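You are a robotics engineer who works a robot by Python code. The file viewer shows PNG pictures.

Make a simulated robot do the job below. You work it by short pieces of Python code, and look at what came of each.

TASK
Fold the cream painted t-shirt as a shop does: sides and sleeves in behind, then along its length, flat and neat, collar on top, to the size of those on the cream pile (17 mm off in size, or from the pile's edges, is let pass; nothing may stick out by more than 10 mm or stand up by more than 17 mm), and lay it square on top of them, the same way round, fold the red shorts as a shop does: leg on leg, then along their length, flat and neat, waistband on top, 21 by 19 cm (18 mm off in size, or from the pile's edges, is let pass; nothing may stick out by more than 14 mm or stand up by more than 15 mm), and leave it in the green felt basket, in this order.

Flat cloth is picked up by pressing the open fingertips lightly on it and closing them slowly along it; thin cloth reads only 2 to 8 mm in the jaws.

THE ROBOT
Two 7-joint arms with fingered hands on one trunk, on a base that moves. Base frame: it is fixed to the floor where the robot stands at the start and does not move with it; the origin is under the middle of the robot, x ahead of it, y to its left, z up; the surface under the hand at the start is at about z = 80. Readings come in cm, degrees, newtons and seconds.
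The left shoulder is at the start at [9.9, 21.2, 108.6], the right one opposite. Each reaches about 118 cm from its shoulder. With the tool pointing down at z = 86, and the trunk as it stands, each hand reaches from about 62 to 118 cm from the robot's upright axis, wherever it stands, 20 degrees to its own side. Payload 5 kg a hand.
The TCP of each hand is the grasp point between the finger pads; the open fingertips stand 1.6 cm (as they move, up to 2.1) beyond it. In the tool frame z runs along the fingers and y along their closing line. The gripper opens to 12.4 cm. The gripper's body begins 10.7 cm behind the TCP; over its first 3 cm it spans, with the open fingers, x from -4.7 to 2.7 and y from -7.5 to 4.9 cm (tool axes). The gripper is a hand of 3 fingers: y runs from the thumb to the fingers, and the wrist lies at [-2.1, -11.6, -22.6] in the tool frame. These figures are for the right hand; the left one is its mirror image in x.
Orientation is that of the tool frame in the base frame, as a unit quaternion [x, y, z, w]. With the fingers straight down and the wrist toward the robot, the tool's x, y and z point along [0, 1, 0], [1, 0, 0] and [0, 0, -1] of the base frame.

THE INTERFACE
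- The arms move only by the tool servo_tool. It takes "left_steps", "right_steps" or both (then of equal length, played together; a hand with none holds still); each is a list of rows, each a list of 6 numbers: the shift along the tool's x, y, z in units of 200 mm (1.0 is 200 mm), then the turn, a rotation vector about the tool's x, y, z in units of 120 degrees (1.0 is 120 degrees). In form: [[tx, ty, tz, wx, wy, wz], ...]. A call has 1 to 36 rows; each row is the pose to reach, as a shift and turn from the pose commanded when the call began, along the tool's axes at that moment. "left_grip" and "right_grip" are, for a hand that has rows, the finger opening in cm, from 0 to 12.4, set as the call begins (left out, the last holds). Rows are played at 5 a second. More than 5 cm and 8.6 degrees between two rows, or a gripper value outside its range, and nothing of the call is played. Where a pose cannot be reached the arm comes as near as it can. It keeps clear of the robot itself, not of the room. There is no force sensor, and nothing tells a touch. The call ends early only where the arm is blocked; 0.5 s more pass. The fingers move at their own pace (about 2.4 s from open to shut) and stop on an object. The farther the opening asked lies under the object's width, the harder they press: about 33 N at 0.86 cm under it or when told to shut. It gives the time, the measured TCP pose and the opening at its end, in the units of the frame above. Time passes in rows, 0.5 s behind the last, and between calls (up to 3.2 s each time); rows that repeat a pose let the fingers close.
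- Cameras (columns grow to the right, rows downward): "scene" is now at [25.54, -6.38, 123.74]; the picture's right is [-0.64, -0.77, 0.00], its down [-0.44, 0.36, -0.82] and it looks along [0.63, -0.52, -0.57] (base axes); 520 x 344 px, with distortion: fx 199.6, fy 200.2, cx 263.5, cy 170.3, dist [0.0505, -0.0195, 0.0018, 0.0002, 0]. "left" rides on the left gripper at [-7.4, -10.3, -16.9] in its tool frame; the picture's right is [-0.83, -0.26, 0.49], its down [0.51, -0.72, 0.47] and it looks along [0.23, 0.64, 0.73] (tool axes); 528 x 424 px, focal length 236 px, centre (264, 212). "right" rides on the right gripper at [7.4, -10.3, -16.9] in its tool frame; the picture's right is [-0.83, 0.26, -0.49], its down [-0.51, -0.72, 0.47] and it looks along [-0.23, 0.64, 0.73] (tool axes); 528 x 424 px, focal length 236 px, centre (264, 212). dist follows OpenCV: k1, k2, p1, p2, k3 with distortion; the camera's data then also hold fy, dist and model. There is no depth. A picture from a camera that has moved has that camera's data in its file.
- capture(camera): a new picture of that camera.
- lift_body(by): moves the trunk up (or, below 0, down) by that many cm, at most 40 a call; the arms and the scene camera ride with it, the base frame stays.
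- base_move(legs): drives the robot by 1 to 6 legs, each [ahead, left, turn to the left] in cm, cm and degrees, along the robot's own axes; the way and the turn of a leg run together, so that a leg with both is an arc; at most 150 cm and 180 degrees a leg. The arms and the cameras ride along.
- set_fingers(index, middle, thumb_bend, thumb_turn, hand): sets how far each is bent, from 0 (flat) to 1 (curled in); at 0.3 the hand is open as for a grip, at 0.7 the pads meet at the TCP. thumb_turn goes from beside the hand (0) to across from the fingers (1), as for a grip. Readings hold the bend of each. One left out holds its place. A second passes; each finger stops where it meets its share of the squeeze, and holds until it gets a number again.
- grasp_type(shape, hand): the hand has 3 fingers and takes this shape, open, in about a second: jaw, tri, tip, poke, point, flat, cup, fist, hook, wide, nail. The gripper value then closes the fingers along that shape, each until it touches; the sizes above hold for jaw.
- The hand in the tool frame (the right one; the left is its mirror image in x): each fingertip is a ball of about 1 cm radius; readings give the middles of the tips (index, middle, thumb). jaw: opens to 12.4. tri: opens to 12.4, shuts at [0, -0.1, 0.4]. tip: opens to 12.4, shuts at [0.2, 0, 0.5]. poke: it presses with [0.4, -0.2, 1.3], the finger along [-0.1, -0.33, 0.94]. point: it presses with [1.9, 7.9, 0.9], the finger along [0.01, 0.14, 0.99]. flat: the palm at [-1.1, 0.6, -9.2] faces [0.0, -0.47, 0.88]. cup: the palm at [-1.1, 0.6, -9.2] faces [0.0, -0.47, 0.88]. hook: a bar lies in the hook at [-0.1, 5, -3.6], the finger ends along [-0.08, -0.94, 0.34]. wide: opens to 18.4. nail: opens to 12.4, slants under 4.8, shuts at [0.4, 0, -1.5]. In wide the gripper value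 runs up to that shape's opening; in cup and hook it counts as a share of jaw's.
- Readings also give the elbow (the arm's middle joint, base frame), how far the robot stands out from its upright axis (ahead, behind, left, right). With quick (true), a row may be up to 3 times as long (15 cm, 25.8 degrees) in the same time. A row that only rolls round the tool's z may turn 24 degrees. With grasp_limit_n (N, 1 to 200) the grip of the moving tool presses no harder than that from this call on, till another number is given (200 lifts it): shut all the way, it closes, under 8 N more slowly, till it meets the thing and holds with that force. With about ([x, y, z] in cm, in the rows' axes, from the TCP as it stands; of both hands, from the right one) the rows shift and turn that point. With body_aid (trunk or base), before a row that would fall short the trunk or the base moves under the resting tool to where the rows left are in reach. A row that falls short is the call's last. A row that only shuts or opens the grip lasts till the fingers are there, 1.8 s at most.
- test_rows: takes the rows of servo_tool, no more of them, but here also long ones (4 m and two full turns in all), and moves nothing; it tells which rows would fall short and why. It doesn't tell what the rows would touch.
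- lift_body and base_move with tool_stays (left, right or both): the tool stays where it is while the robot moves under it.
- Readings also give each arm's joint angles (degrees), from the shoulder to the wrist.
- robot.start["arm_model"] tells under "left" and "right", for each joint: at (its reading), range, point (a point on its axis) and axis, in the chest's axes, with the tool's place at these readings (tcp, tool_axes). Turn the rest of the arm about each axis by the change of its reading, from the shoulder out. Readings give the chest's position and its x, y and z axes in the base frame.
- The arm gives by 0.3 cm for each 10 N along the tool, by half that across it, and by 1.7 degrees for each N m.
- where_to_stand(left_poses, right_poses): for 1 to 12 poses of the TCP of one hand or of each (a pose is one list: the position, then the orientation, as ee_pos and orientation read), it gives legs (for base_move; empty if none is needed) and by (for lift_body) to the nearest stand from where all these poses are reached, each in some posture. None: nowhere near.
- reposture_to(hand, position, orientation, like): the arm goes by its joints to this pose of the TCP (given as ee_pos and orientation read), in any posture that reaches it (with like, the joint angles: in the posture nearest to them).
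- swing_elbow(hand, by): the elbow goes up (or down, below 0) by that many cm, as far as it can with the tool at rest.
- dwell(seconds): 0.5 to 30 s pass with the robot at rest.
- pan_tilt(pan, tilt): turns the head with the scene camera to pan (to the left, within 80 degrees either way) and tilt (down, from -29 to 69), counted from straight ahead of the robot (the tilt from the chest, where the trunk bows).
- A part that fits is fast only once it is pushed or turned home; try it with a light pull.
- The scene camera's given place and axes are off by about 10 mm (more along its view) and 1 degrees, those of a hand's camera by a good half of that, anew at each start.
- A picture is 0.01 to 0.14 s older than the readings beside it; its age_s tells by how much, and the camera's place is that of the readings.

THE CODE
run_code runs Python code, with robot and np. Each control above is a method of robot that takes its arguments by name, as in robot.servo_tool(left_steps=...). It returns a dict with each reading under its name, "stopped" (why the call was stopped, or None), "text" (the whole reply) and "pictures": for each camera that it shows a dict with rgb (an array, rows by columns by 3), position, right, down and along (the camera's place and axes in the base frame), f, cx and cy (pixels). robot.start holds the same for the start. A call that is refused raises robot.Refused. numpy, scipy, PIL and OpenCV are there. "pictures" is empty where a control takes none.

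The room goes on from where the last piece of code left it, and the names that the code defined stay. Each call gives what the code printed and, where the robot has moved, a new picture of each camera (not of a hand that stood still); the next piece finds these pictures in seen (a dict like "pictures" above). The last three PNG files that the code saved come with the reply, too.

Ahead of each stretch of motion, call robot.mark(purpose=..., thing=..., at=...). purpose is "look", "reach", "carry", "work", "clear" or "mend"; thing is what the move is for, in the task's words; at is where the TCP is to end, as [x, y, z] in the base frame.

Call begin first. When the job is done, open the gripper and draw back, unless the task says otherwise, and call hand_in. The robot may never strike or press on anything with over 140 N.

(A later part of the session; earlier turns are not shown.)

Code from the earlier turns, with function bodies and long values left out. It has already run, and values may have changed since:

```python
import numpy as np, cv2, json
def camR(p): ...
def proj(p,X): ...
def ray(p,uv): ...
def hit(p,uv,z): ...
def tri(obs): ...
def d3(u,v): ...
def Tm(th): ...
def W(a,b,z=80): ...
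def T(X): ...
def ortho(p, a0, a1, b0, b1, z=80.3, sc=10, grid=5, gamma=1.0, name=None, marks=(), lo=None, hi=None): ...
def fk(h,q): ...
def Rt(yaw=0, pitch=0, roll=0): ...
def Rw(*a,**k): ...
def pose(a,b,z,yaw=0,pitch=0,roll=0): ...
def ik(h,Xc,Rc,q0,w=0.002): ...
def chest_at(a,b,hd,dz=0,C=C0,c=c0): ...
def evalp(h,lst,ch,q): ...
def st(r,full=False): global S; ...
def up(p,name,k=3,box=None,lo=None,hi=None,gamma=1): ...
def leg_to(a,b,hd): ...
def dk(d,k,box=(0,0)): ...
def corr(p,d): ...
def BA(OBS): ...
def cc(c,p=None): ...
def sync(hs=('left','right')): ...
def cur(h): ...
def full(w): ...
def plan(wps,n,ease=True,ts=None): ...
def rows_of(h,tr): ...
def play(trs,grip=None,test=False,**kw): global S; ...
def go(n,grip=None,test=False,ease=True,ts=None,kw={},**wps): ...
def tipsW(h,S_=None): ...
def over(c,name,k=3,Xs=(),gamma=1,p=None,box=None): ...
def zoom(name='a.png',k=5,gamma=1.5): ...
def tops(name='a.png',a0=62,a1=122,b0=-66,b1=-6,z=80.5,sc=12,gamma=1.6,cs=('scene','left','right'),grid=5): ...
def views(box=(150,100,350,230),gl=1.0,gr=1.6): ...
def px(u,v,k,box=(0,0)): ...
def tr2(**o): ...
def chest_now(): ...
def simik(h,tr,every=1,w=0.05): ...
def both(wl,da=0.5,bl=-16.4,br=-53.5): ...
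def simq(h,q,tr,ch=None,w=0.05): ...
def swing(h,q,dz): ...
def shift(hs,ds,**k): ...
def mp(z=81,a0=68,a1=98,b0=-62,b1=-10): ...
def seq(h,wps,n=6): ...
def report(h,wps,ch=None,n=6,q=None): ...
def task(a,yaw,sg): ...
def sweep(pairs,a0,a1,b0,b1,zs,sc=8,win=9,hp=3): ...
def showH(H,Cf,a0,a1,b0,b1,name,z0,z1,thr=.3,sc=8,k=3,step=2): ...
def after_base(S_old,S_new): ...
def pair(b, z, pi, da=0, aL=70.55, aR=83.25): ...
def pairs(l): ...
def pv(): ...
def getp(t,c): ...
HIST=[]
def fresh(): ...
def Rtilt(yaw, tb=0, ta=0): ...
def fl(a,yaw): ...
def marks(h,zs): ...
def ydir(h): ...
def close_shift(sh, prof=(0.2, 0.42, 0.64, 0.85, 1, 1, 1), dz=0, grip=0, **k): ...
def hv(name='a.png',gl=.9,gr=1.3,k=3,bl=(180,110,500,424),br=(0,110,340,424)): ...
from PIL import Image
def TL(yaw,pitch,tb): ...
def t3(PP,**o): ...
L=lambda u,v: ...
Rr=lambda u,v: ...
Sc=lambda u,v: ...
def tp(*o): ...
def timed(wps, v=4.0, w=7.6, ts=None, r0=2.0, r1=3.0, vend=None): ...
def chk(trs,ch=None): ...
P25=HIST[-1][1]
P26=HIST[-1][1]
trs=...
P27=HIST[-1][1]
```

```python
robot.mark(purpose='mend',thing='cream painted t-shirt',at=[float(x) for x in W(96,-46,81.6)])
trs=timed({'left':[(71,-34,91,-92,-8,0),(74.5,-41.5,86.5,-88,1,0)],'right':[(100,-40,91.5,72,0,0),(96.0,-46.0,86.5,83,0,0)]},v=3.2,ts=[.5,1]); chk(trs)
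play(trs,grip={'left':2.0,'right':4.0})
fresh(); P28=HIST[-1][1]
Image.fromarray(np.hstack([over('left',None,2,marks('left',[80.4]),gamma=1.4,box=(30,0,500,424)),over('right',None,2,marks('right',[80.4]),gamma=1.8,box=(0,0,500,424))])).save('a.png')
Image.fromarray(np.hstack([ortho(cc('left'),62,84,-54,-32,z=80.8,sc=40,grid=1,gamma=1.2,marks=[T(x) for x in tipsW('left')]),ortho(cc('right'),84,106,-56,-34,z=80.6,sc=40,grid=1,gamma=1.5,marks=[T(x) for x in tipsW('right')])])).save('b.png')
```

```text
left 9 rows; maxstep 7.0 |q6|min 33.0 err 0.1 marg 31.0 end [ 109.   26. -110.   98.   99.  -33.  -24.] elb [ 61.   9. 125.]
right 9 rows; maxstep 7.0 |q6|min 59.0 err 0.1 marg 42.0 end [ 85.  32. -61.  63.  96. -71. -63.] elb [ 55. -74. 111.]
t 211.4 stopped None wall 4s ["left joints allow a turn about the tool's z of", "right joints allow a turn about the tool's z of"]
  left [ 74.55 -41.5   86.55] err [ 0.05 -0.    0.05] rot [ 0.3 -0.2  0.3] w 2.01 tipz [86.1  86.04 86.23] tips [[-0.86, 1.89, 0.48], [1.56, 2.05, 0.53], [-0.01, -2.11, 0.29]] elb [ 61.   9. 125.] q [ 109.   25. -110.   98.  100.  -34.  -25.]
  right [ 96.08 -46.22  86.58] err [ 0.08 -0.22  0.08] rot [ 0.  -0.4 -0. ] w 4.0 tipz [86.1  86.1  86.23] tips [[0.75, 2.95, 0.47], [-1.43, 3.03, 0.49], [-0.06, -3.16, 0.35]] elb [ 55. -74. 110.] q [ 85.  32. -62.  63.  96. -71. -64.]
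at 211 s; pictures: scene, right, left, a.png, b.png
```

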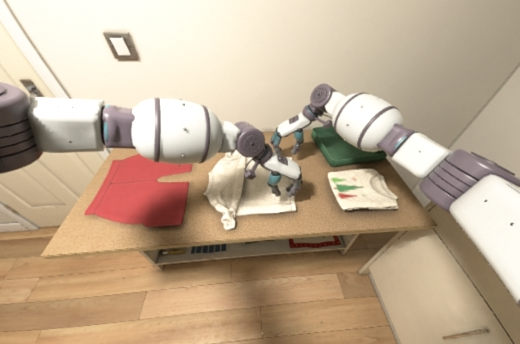

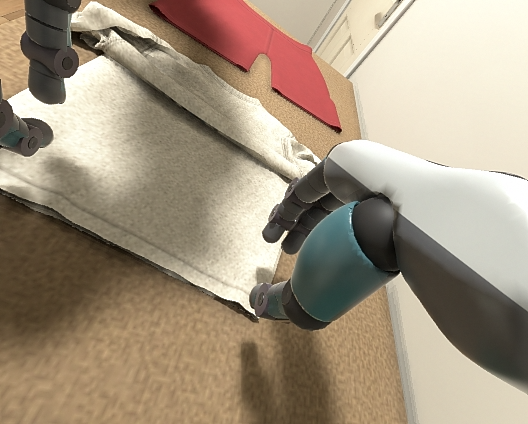

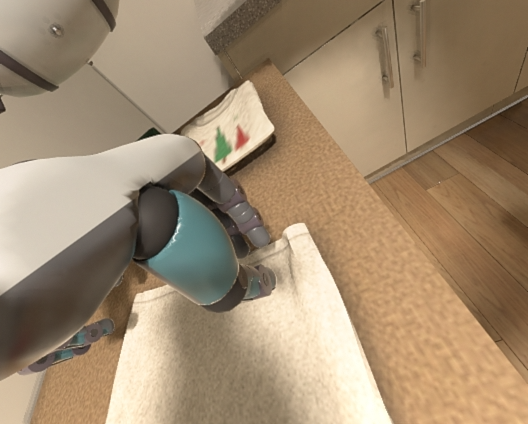

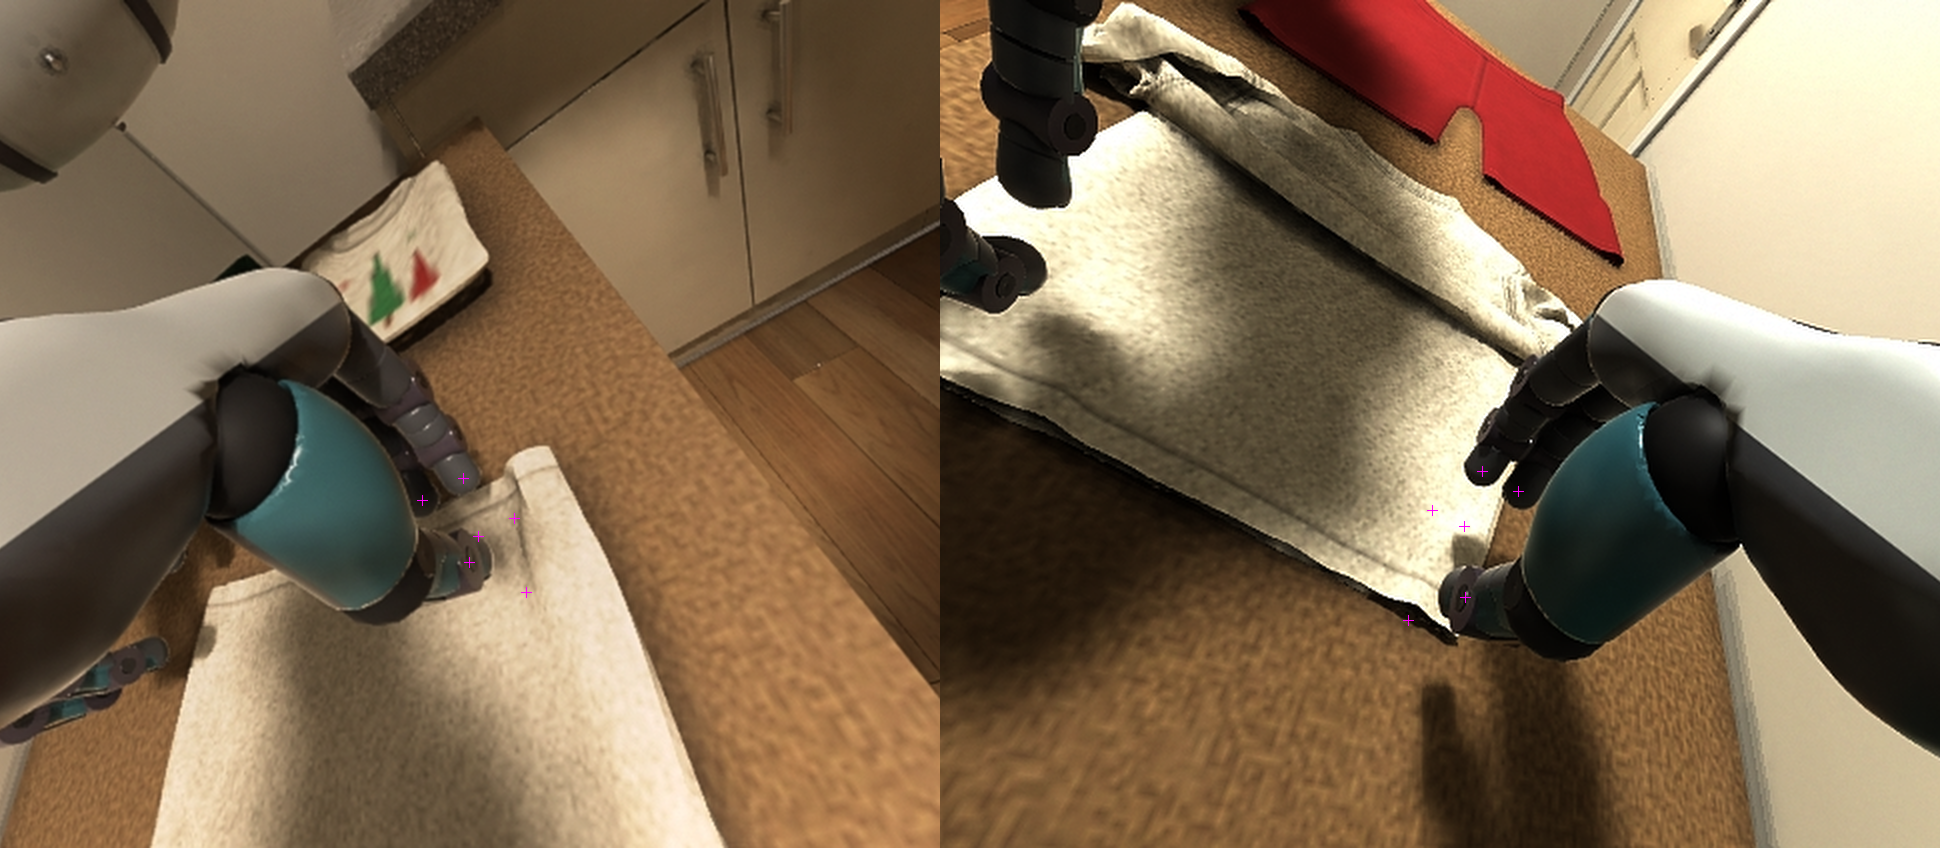

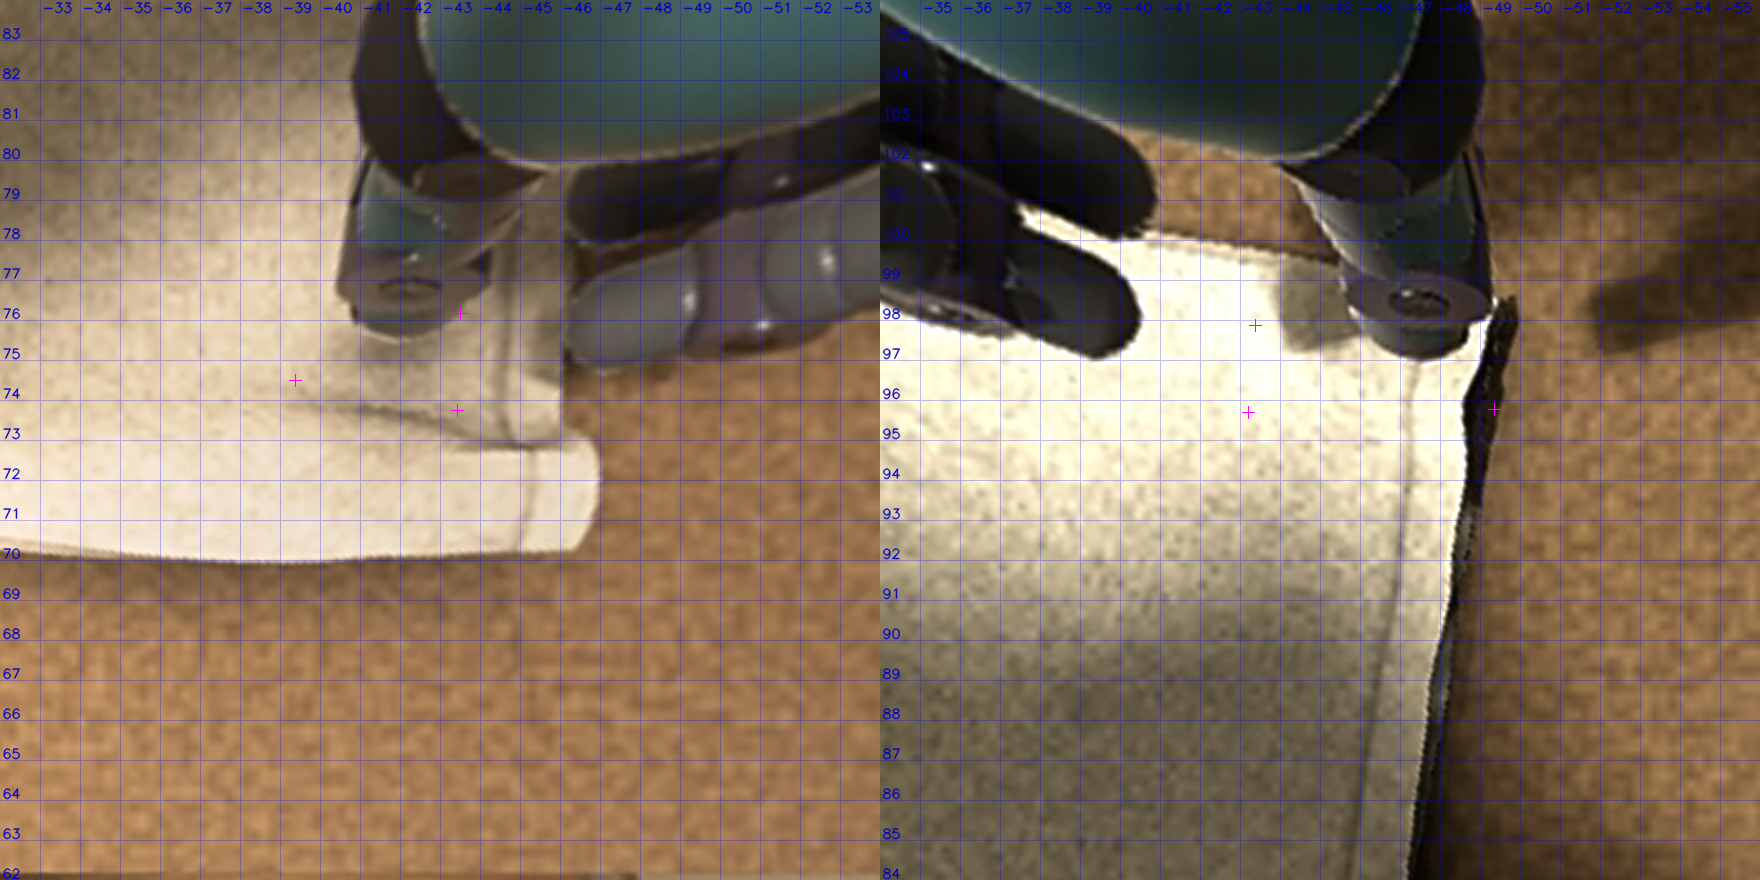

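```python
go(5,left=[(75.8,-41.6,81.58,-88,1,0)],right=[(96.75,-45.4,81.5,83,0,0)])
close_shift({'right':-2.0},prof=(.2,.42,.64,.85,1,1,1),dz=0.1,grasp_limit_n=28)
fresh(); P29=HIST[-1][1]
Image.fromarray(over('right',None,6,gamma=1.6,box=(130,180,340,370))).save('a.png')
```

```text
t 212.9 stopped None wall 13s ["left joints allow a turn about the tool's z of", "right joints allow a turn about the tool's z of"]
  left [ 75.68 -41.47  81.69] err [-0.12  0.13  0.11] rot [ 0.2 -0.1  0.4] w 2.02 tipz [81.24 81.19 81.37] tips [[-0.86, 1.89, 0.48], [1.56, 2.05, 0.53], [-0.01, -2.11, 0.29]] elb [ 61.   8. 121.] q [ 105.   24. -110.   93.  101.  -32.  -30.]
  right [ 96.91 -45.48  81.76] err [ 0.16 -0.08  0.26] rot [ 0.  -0.4 -0. ] w 4.04 tipz [81.28 81.28 81.41] tips [[0.75, 2.95, 0.47], [-1.43, 3.03, 0.49], [-0.06, -3.16, 0.35]] elb [ 56. -71. 109.] q [ 83.  29. -62.  57.  96. -69. -68.]
t 214.8 stopped None wall 31s ["right joints allow a turn about the tool's z of"]
  right [ 96.48 -47.41  81.86] err [-0.03 -0.03  0.26] rot [ 0.  -0.4 -0. ] w 0.0 tipz [81.24 81.28 81.4 ] tips [[0.87, 0.58, 0.61], [-1.57, 0.49, 0.59], [-0.08, -1.46, 0.46]] elb [ 55. -72. 109.] q [ 83.  30. -62.  57.  96. -70. -69.]
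at 215 s; pictures: scene, right, left, a.png
```

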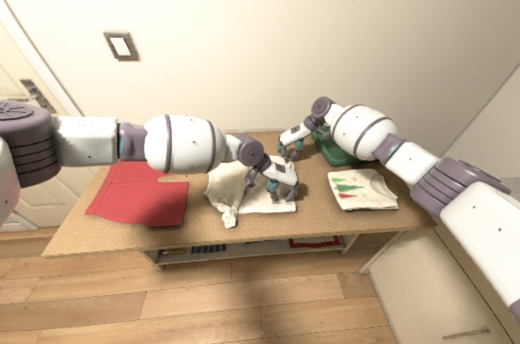

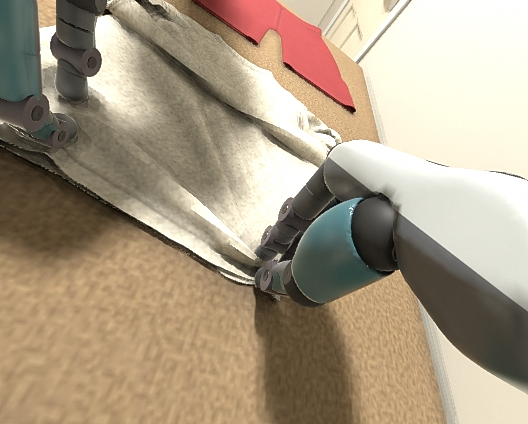

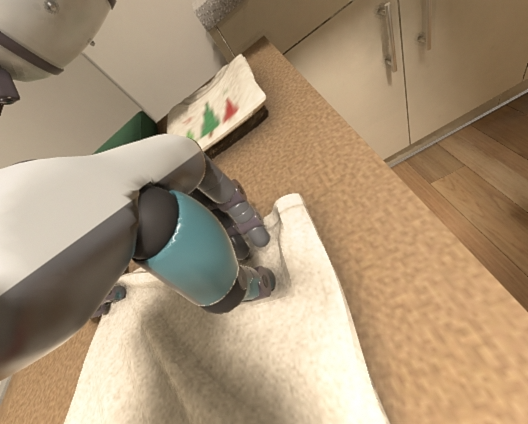

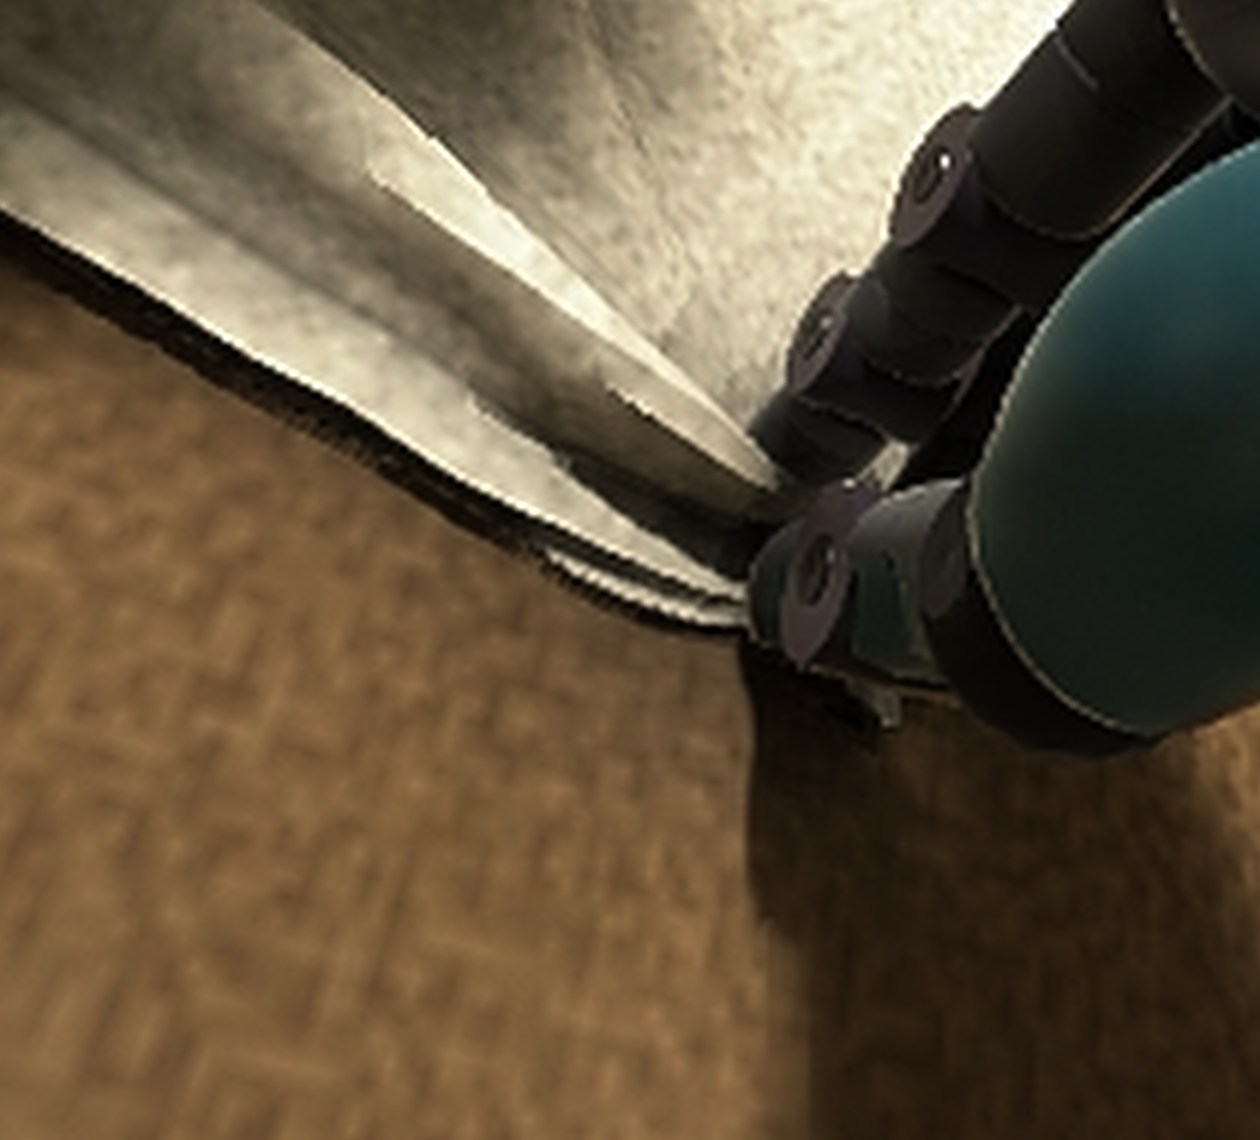

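```python
robot.mark(purpose='mend',thing='cream painted t-shirt',at=[float(x) for x in W(100,-51.5,82.3)])
trs=timed({'left':[(76.0,-42.4,81.48,-88,1,0),(77.6,-47.5,81.48,-89,1,0),(79.0,-53.0,81.48,-90,1,0)],'right':[(96.8,-47.6,82.1,84,0,0),(98.5,-49.3,82.3,87,0,0),(100,-51.6,82.3,90,0,0)]},v=1.5,ts=[.1,.55,1]); chk(trs)
play(trs)
fresh(); P30=HIST[-1][1]
Image.fromarray(np.hstack([over('left',None,2,gamma=1.4,box=(0,0,470,424)),over('right',None,2,gamma=1.6,box=(0,0,500,424))])).save('a.png')
ortho(cc('scene'),56,118,-62,-4,z=81.0,sc=18,grid=2,gamma=1.6,name='c.png');
```

```text
left 11 rows; maxstep 2.0 |q6|min 32.0 err 0.0 marg 34.0 end [ 102.   11. -106.   78.  104.  -36.  -33.] elb [ 64.  -3. 119.]
right 11 rows; maxstep 2.0 |q6|min 70.0 err 0.1 marg 36.0 end [ 88.  24. -61.  39.  99. -79. -86.] elb [ 59. -68. 112.]
t 218.6 stopped None wall 62s ["left joints allow a turn about the tool's z of", "right joints allow a turn about the tool's z of"]
  left [ 78.91 -52.87  81.7 ] err [-0.09  0.13  0.22] rot [-0.1 -0.2  0.2] w 1.76 tipz [81.36 81.29 81.37] tips [[-0.73, 1.47, 0.37], [1.64, 1.71, 0.44], [-0.01, -2.11, 0.29]] elb [ 64.  -3. 120.] q [ 103.   10. -107.   78.  106.  -36.  -34.]
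  right [100.12 -51.64  82.44] err [ 0.12 -0.04  0.14] rot [ 0.2 -0.2  0.3] w 0.0 tipz [81.8  82.1  82.04] tips [[0.81, 0.6, 0.64], [-1.6, 0.3, 0.34], [0.04, -1.3, 0.4]] elb [ 58. -68. 111.] q [ 88.  24. -60.  39.  98. -79. -85.]
at 219 s; pictures: scene, right, left, a.png, c.png
```

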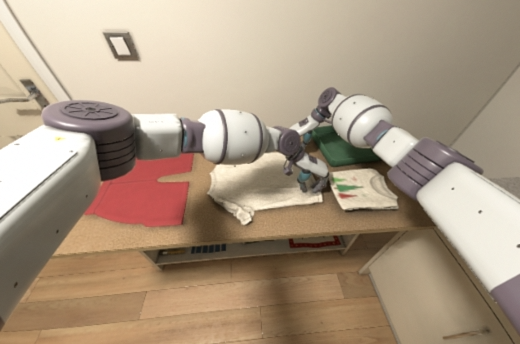

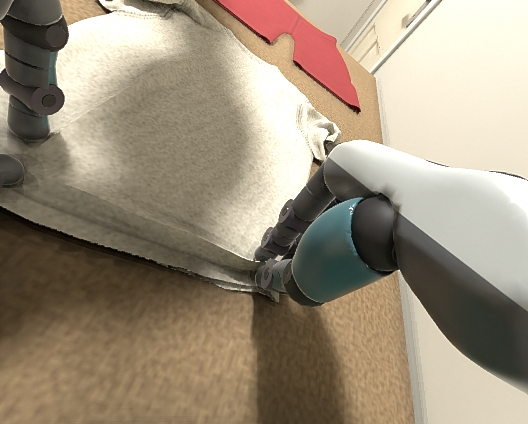

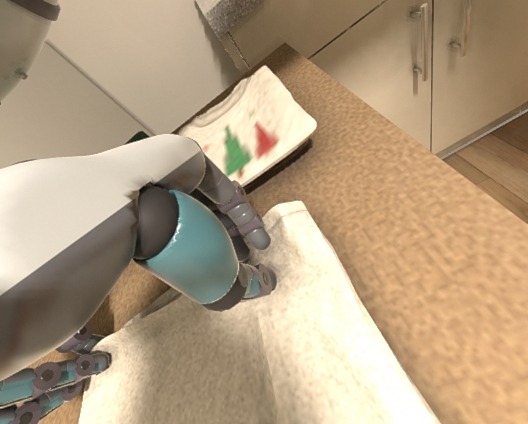

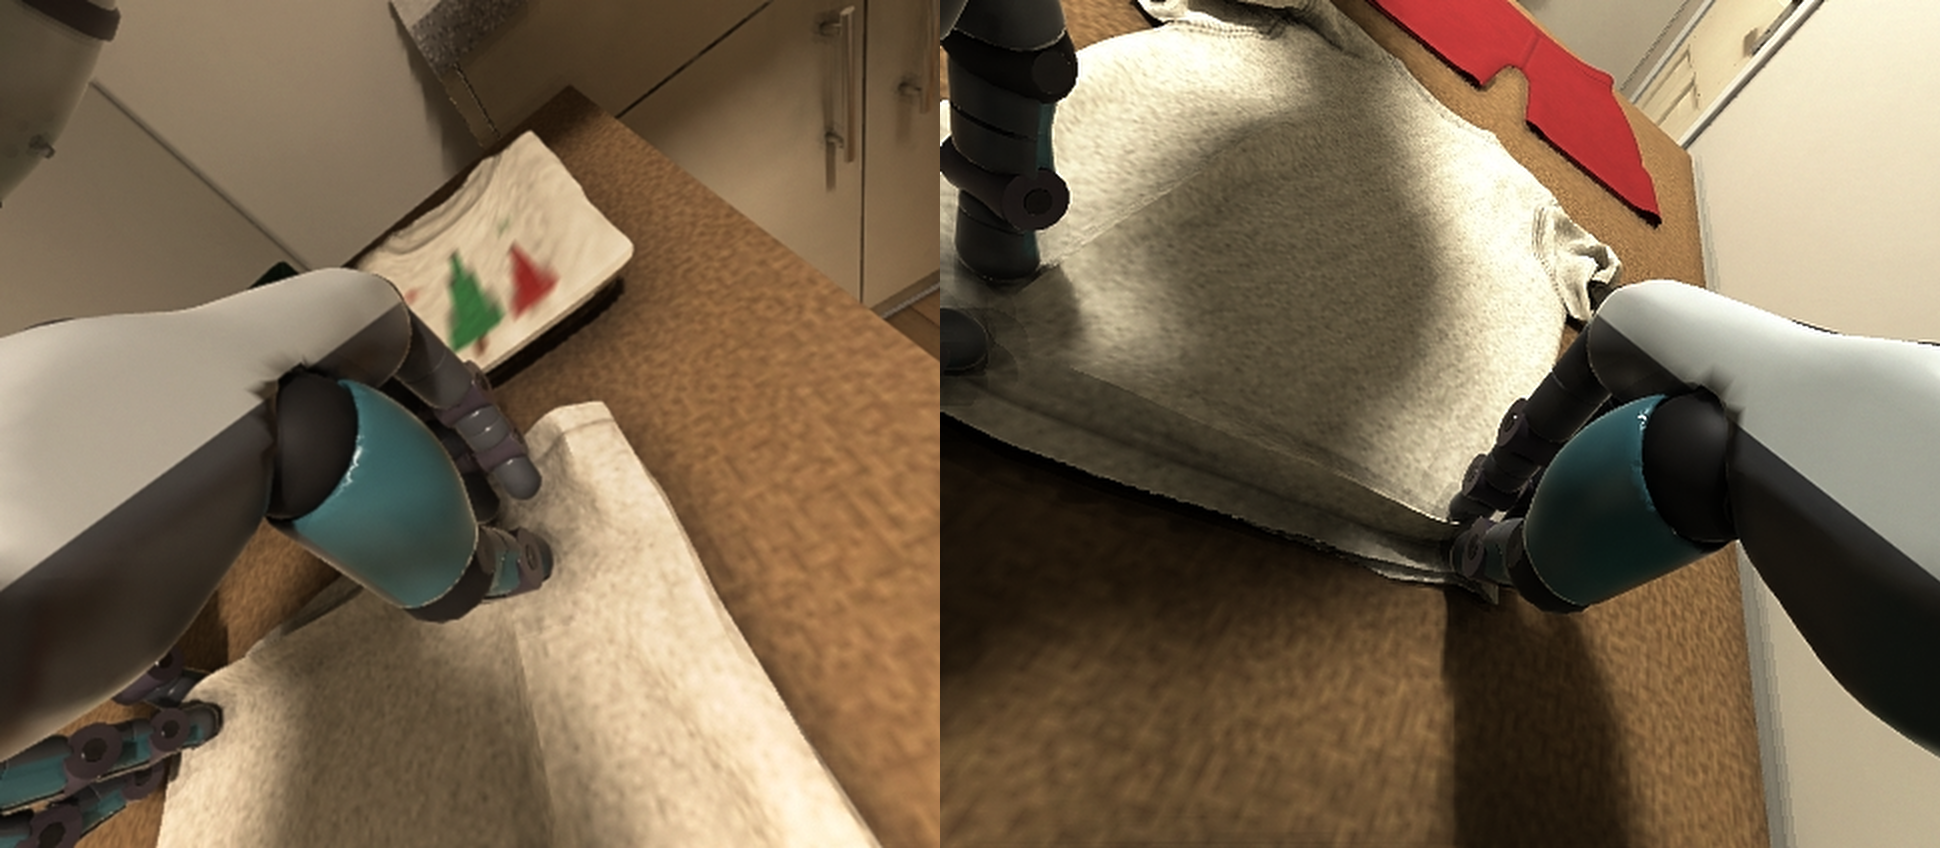

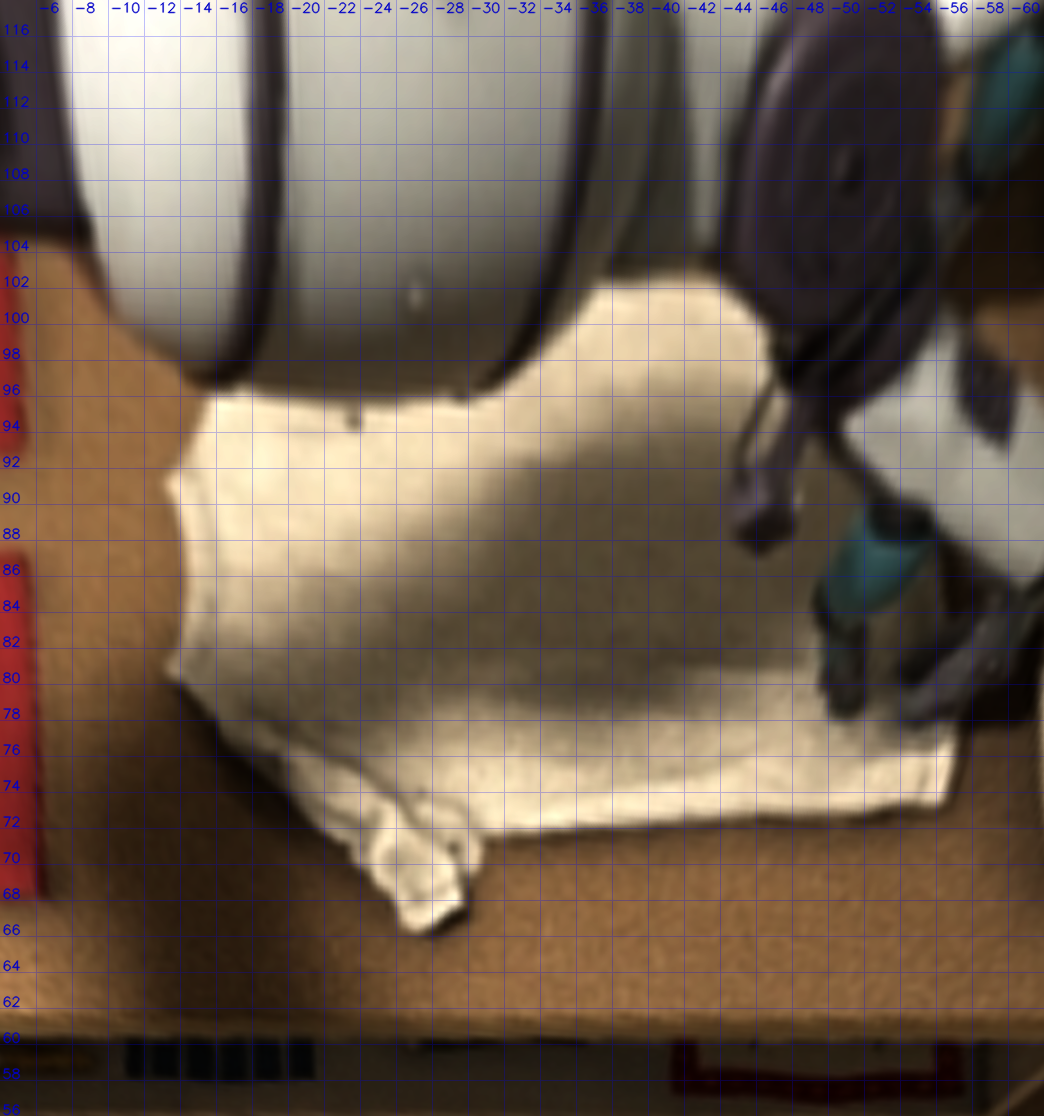

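```python
robot.mark(purpose='reach',thing='cream painted t-shirt',at=[float(x) for x in W(106,-25,83.5)])
trs=timed({'left':[(79.5,-52.3,84.5,-88,0,0),(86,-44,90,-70,-6,0),(98,-31,91,-50,-3,0),(104,-24.5,90,-40,1,0)]},v=4.2,ts=[.1,.35,.75,1]); chk(trs)
play(trs,grip=4.0)
fresh(); P31=HIST[-1][1]
Image.fromarray(over('left',None,6,marks('left',[83]),gamma=1.5,box=(170,170,420,400))).save('a.png')
Image.fromarray(over('right',None,10,gamma=1.5,box=(270,70,370,180))).save('b.png')
ortho(cc('scene'),56,118,-62,-4,z=81.0,sc=18,grid=2,gamma=1.6,name='c.png');
```

```text
left 13 rows; maxstep 8.0 |q6|min 32.0 err 0.1 marg 34.0 end [ 113.   25. -113.   66.  100.  -32.   -1.] elb [ 62.   8. 127.]
t 222.2 stopped None wall 52s ["left joints allow a turn about the tool's z of"]
  left [104.13 -24.47  89.94] err [ 0.13  0.03 -0.06] rot [ 0.2 -0.1  0.1] w 3.83 tipz [89.47 89.39 89.48] tips [[-0.73, 2.9, 0.51], [1.61, 2.93, 0.59], [0.01, -3.07, 0.42]] elb [ 62.   8. 127.] q [ 113.   25. -112.   66.  101.  -32.   -2.]
at 222 s; pictures: scene, left, a.png, b.png, c.png
```

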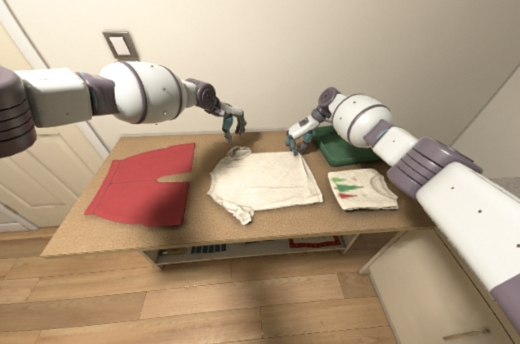

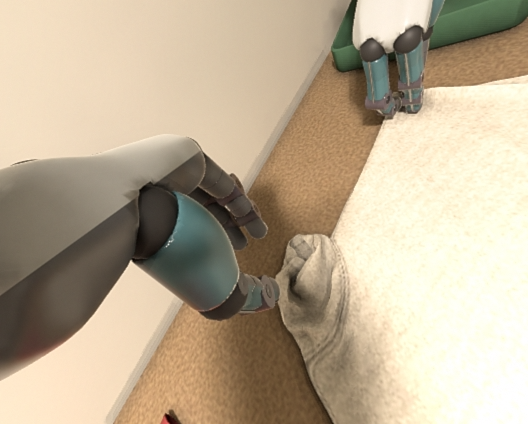

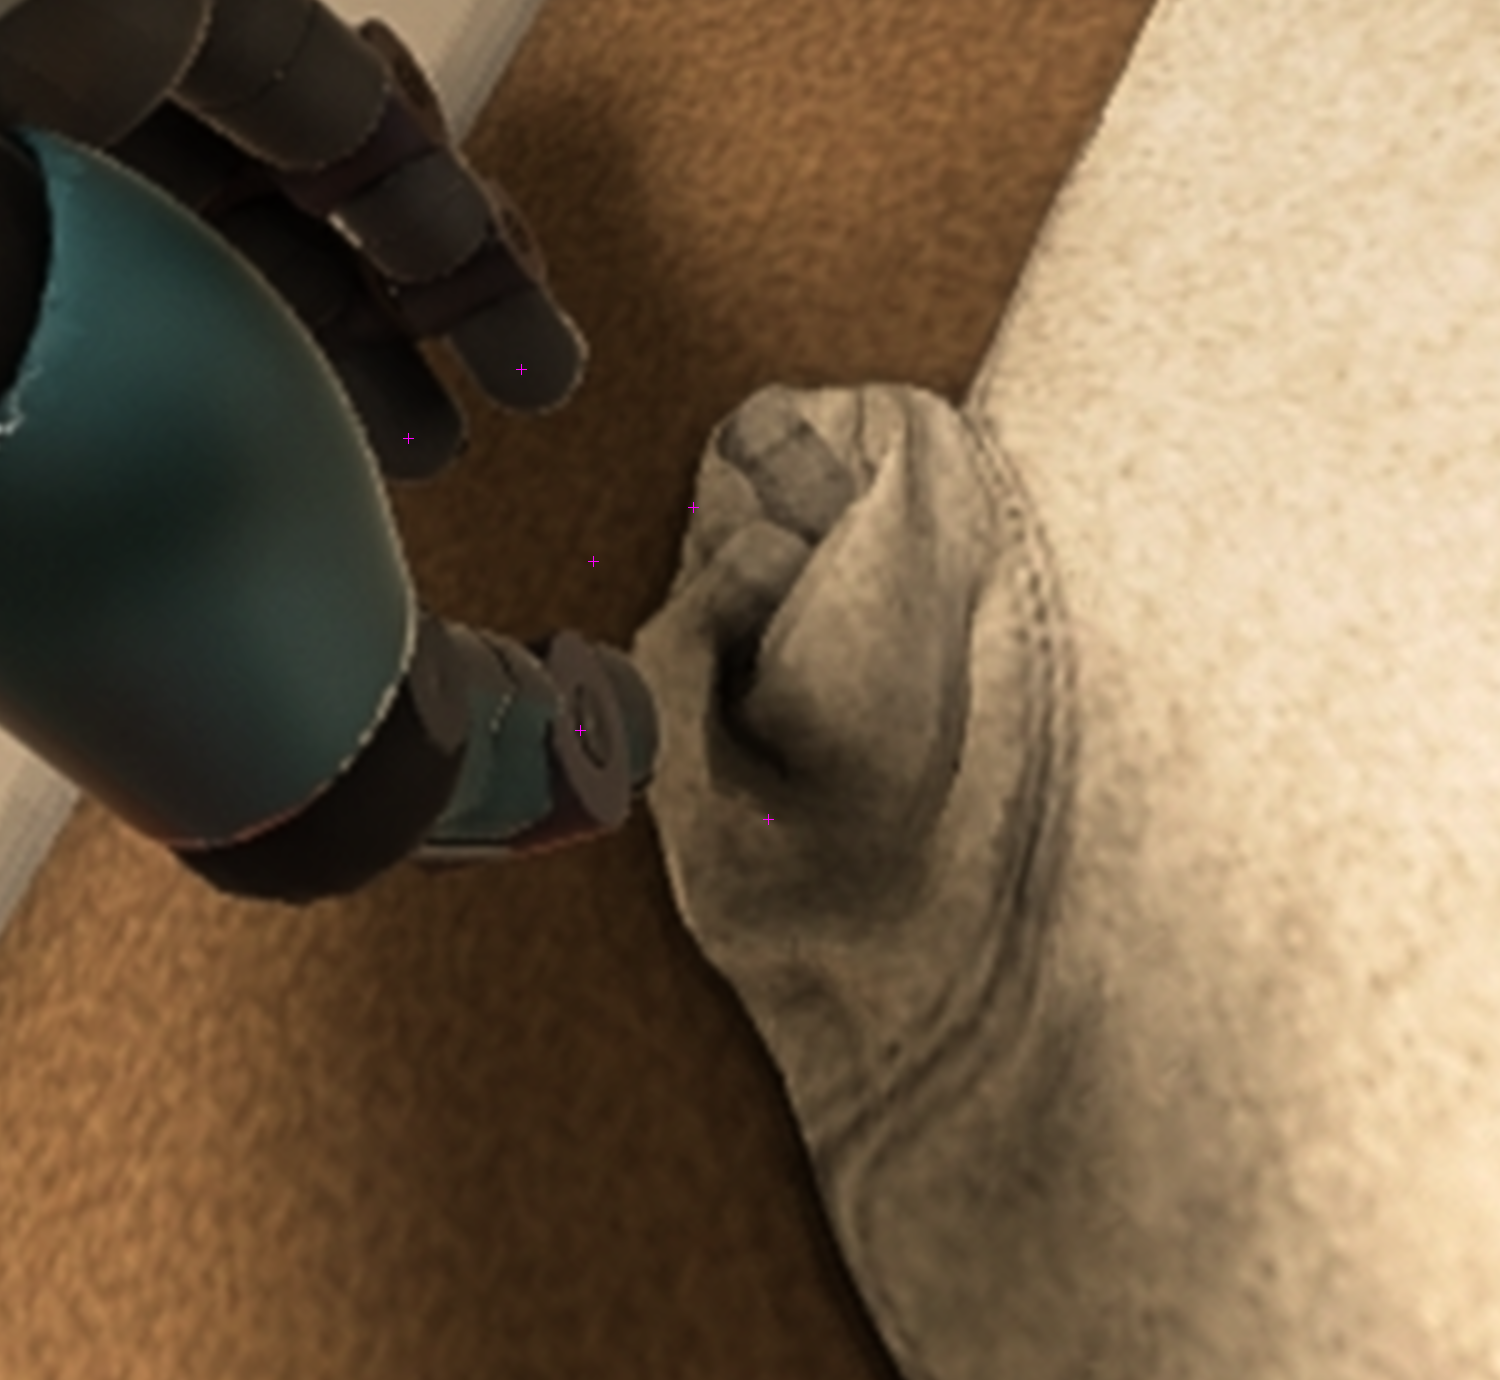

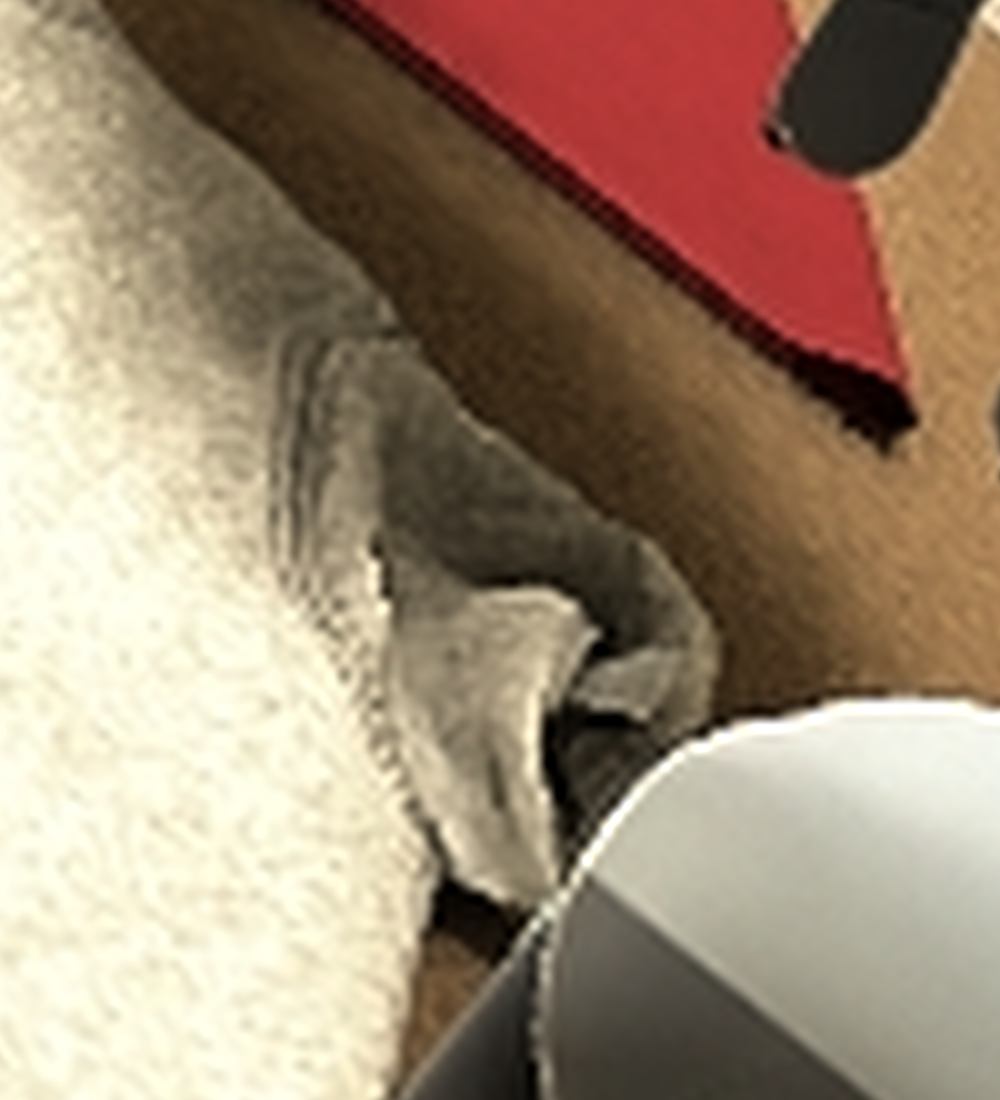

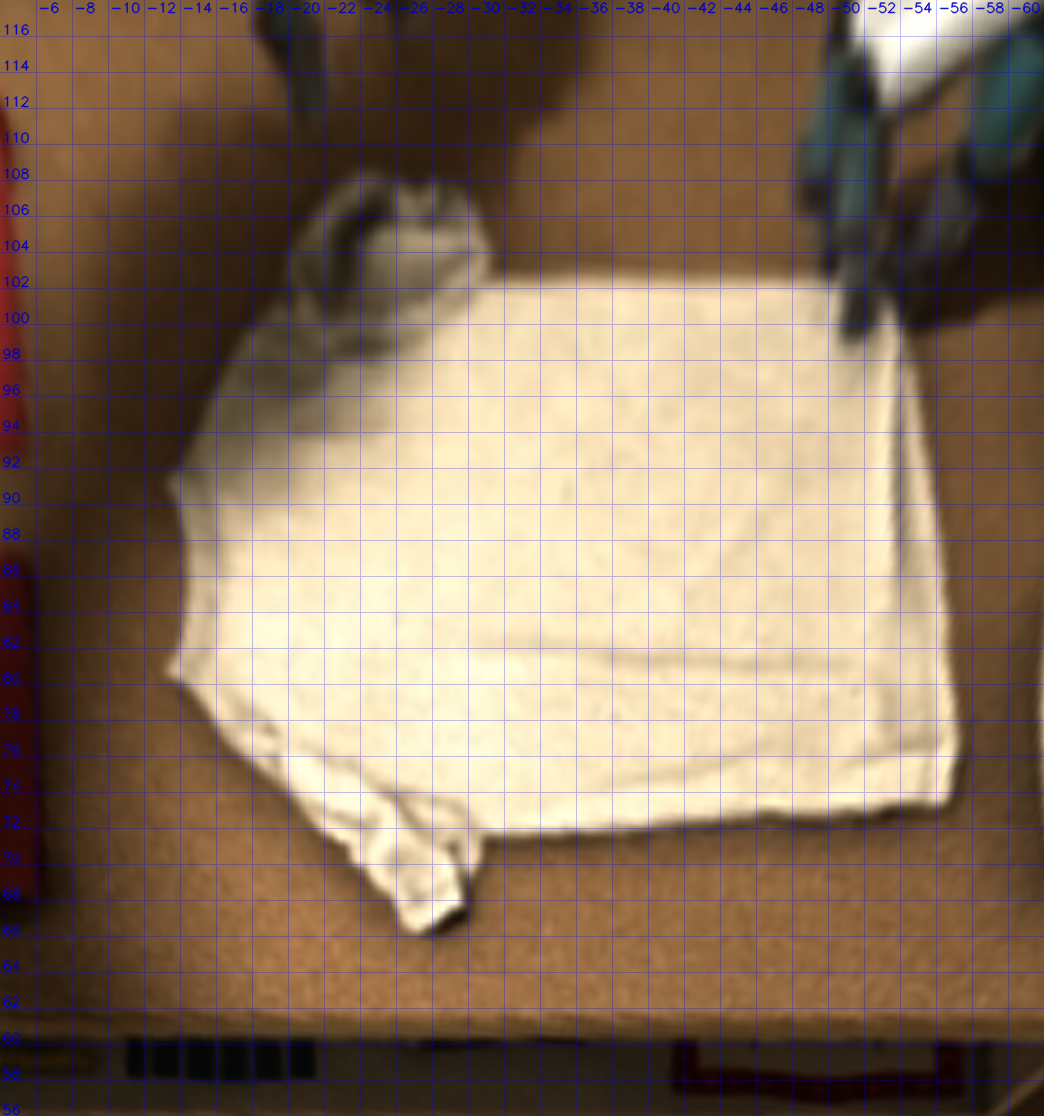

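```python
Lz=lambda u,v:px(u,v,6,(170,170)); Rz=lambda u,v:px(u,v,10,(270,70)); R27=lambda u,v:px(u,v,14,(135,180))
print('corner',tp((P31,'left',Lz(637,640)),(P31,'right',Rz(715,640))))
print('corner',tp((P31,'left',Lz(637,640)),(P31,'right',Rz(645,540))))
print('bend',tp((P31,'left',Lz(690,925)),(P31,'right',Rz(490,435))))
print('shoulder',tp((P31,'left',Lz(825,1170)),(P31,'right',Rz(400,335))))
print('ridge',tp((P31,'left',Lz(765,650)),(P31,'right',Rz(595,630))))
print('tip piece',tp((P31,'left',Lz(810,540)),(P31,'right',Rz(575,700))))
print('tip',tp((P31,'left',Lz(718,440)),(P27,'right',R27(1455,1150))))
print('under',tp((P31,'left',Lz(780,387)),(P27,'right',R27(1440,1300))))
Image.fromarray(np.hstack([ortho(cc('left',P31['left']),96,112,-34,-16,z=z,sc=50,grid=1,gamma=1.2) for z in (81,83.5)])).save('a.png')
Image.fromarray(np.hstack([ortho(cc('right',P27['right']),96,112,-34,-16,z=z,sc=50,grid=1,gamma=2) for z in (81,83.5)])).save('b.png')
Image.fromarray(np.hstack([ortho(cc('scene',P31['scene']),96,112,-34,-16,z=z,sc=50,grid=1,gamma=1.0) for z in (81,83.5)])).save('c.png')
```

```text
corner ([105.49, -24.13, 83.04], [[1.1, 0.7], [0.9, 0.1]])
corner ([104.05, -24.07, 83.97], [[7.2, 4.1], [5.5, 0.6]])
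bend ([101.79, -20.3, 82.07], [[7.4, 4.4], [4.8, 1.0]])
shoulder ([99.13, -18.19, 81.26], [[1.3, 0.9], [0.7, 0.3]])
ridge ([103.5, -25.07, 82.32], [[0.3, 0.2], [0.2, 0.0]])
tip piece ([103.5, -27.27, 82.31], [[1.2, 0.6], [0.9, 0.2]])
tip ([106.19, -28.24, 83.3], [[-2.4, -0.6], [-2.1, 1.1]])
under ([105.47, -29.61, 83.52], [[-3.5, -1.0], [-3.2, 1.5]])
at 222 s; pictures: a.png, b.png, c.png
```

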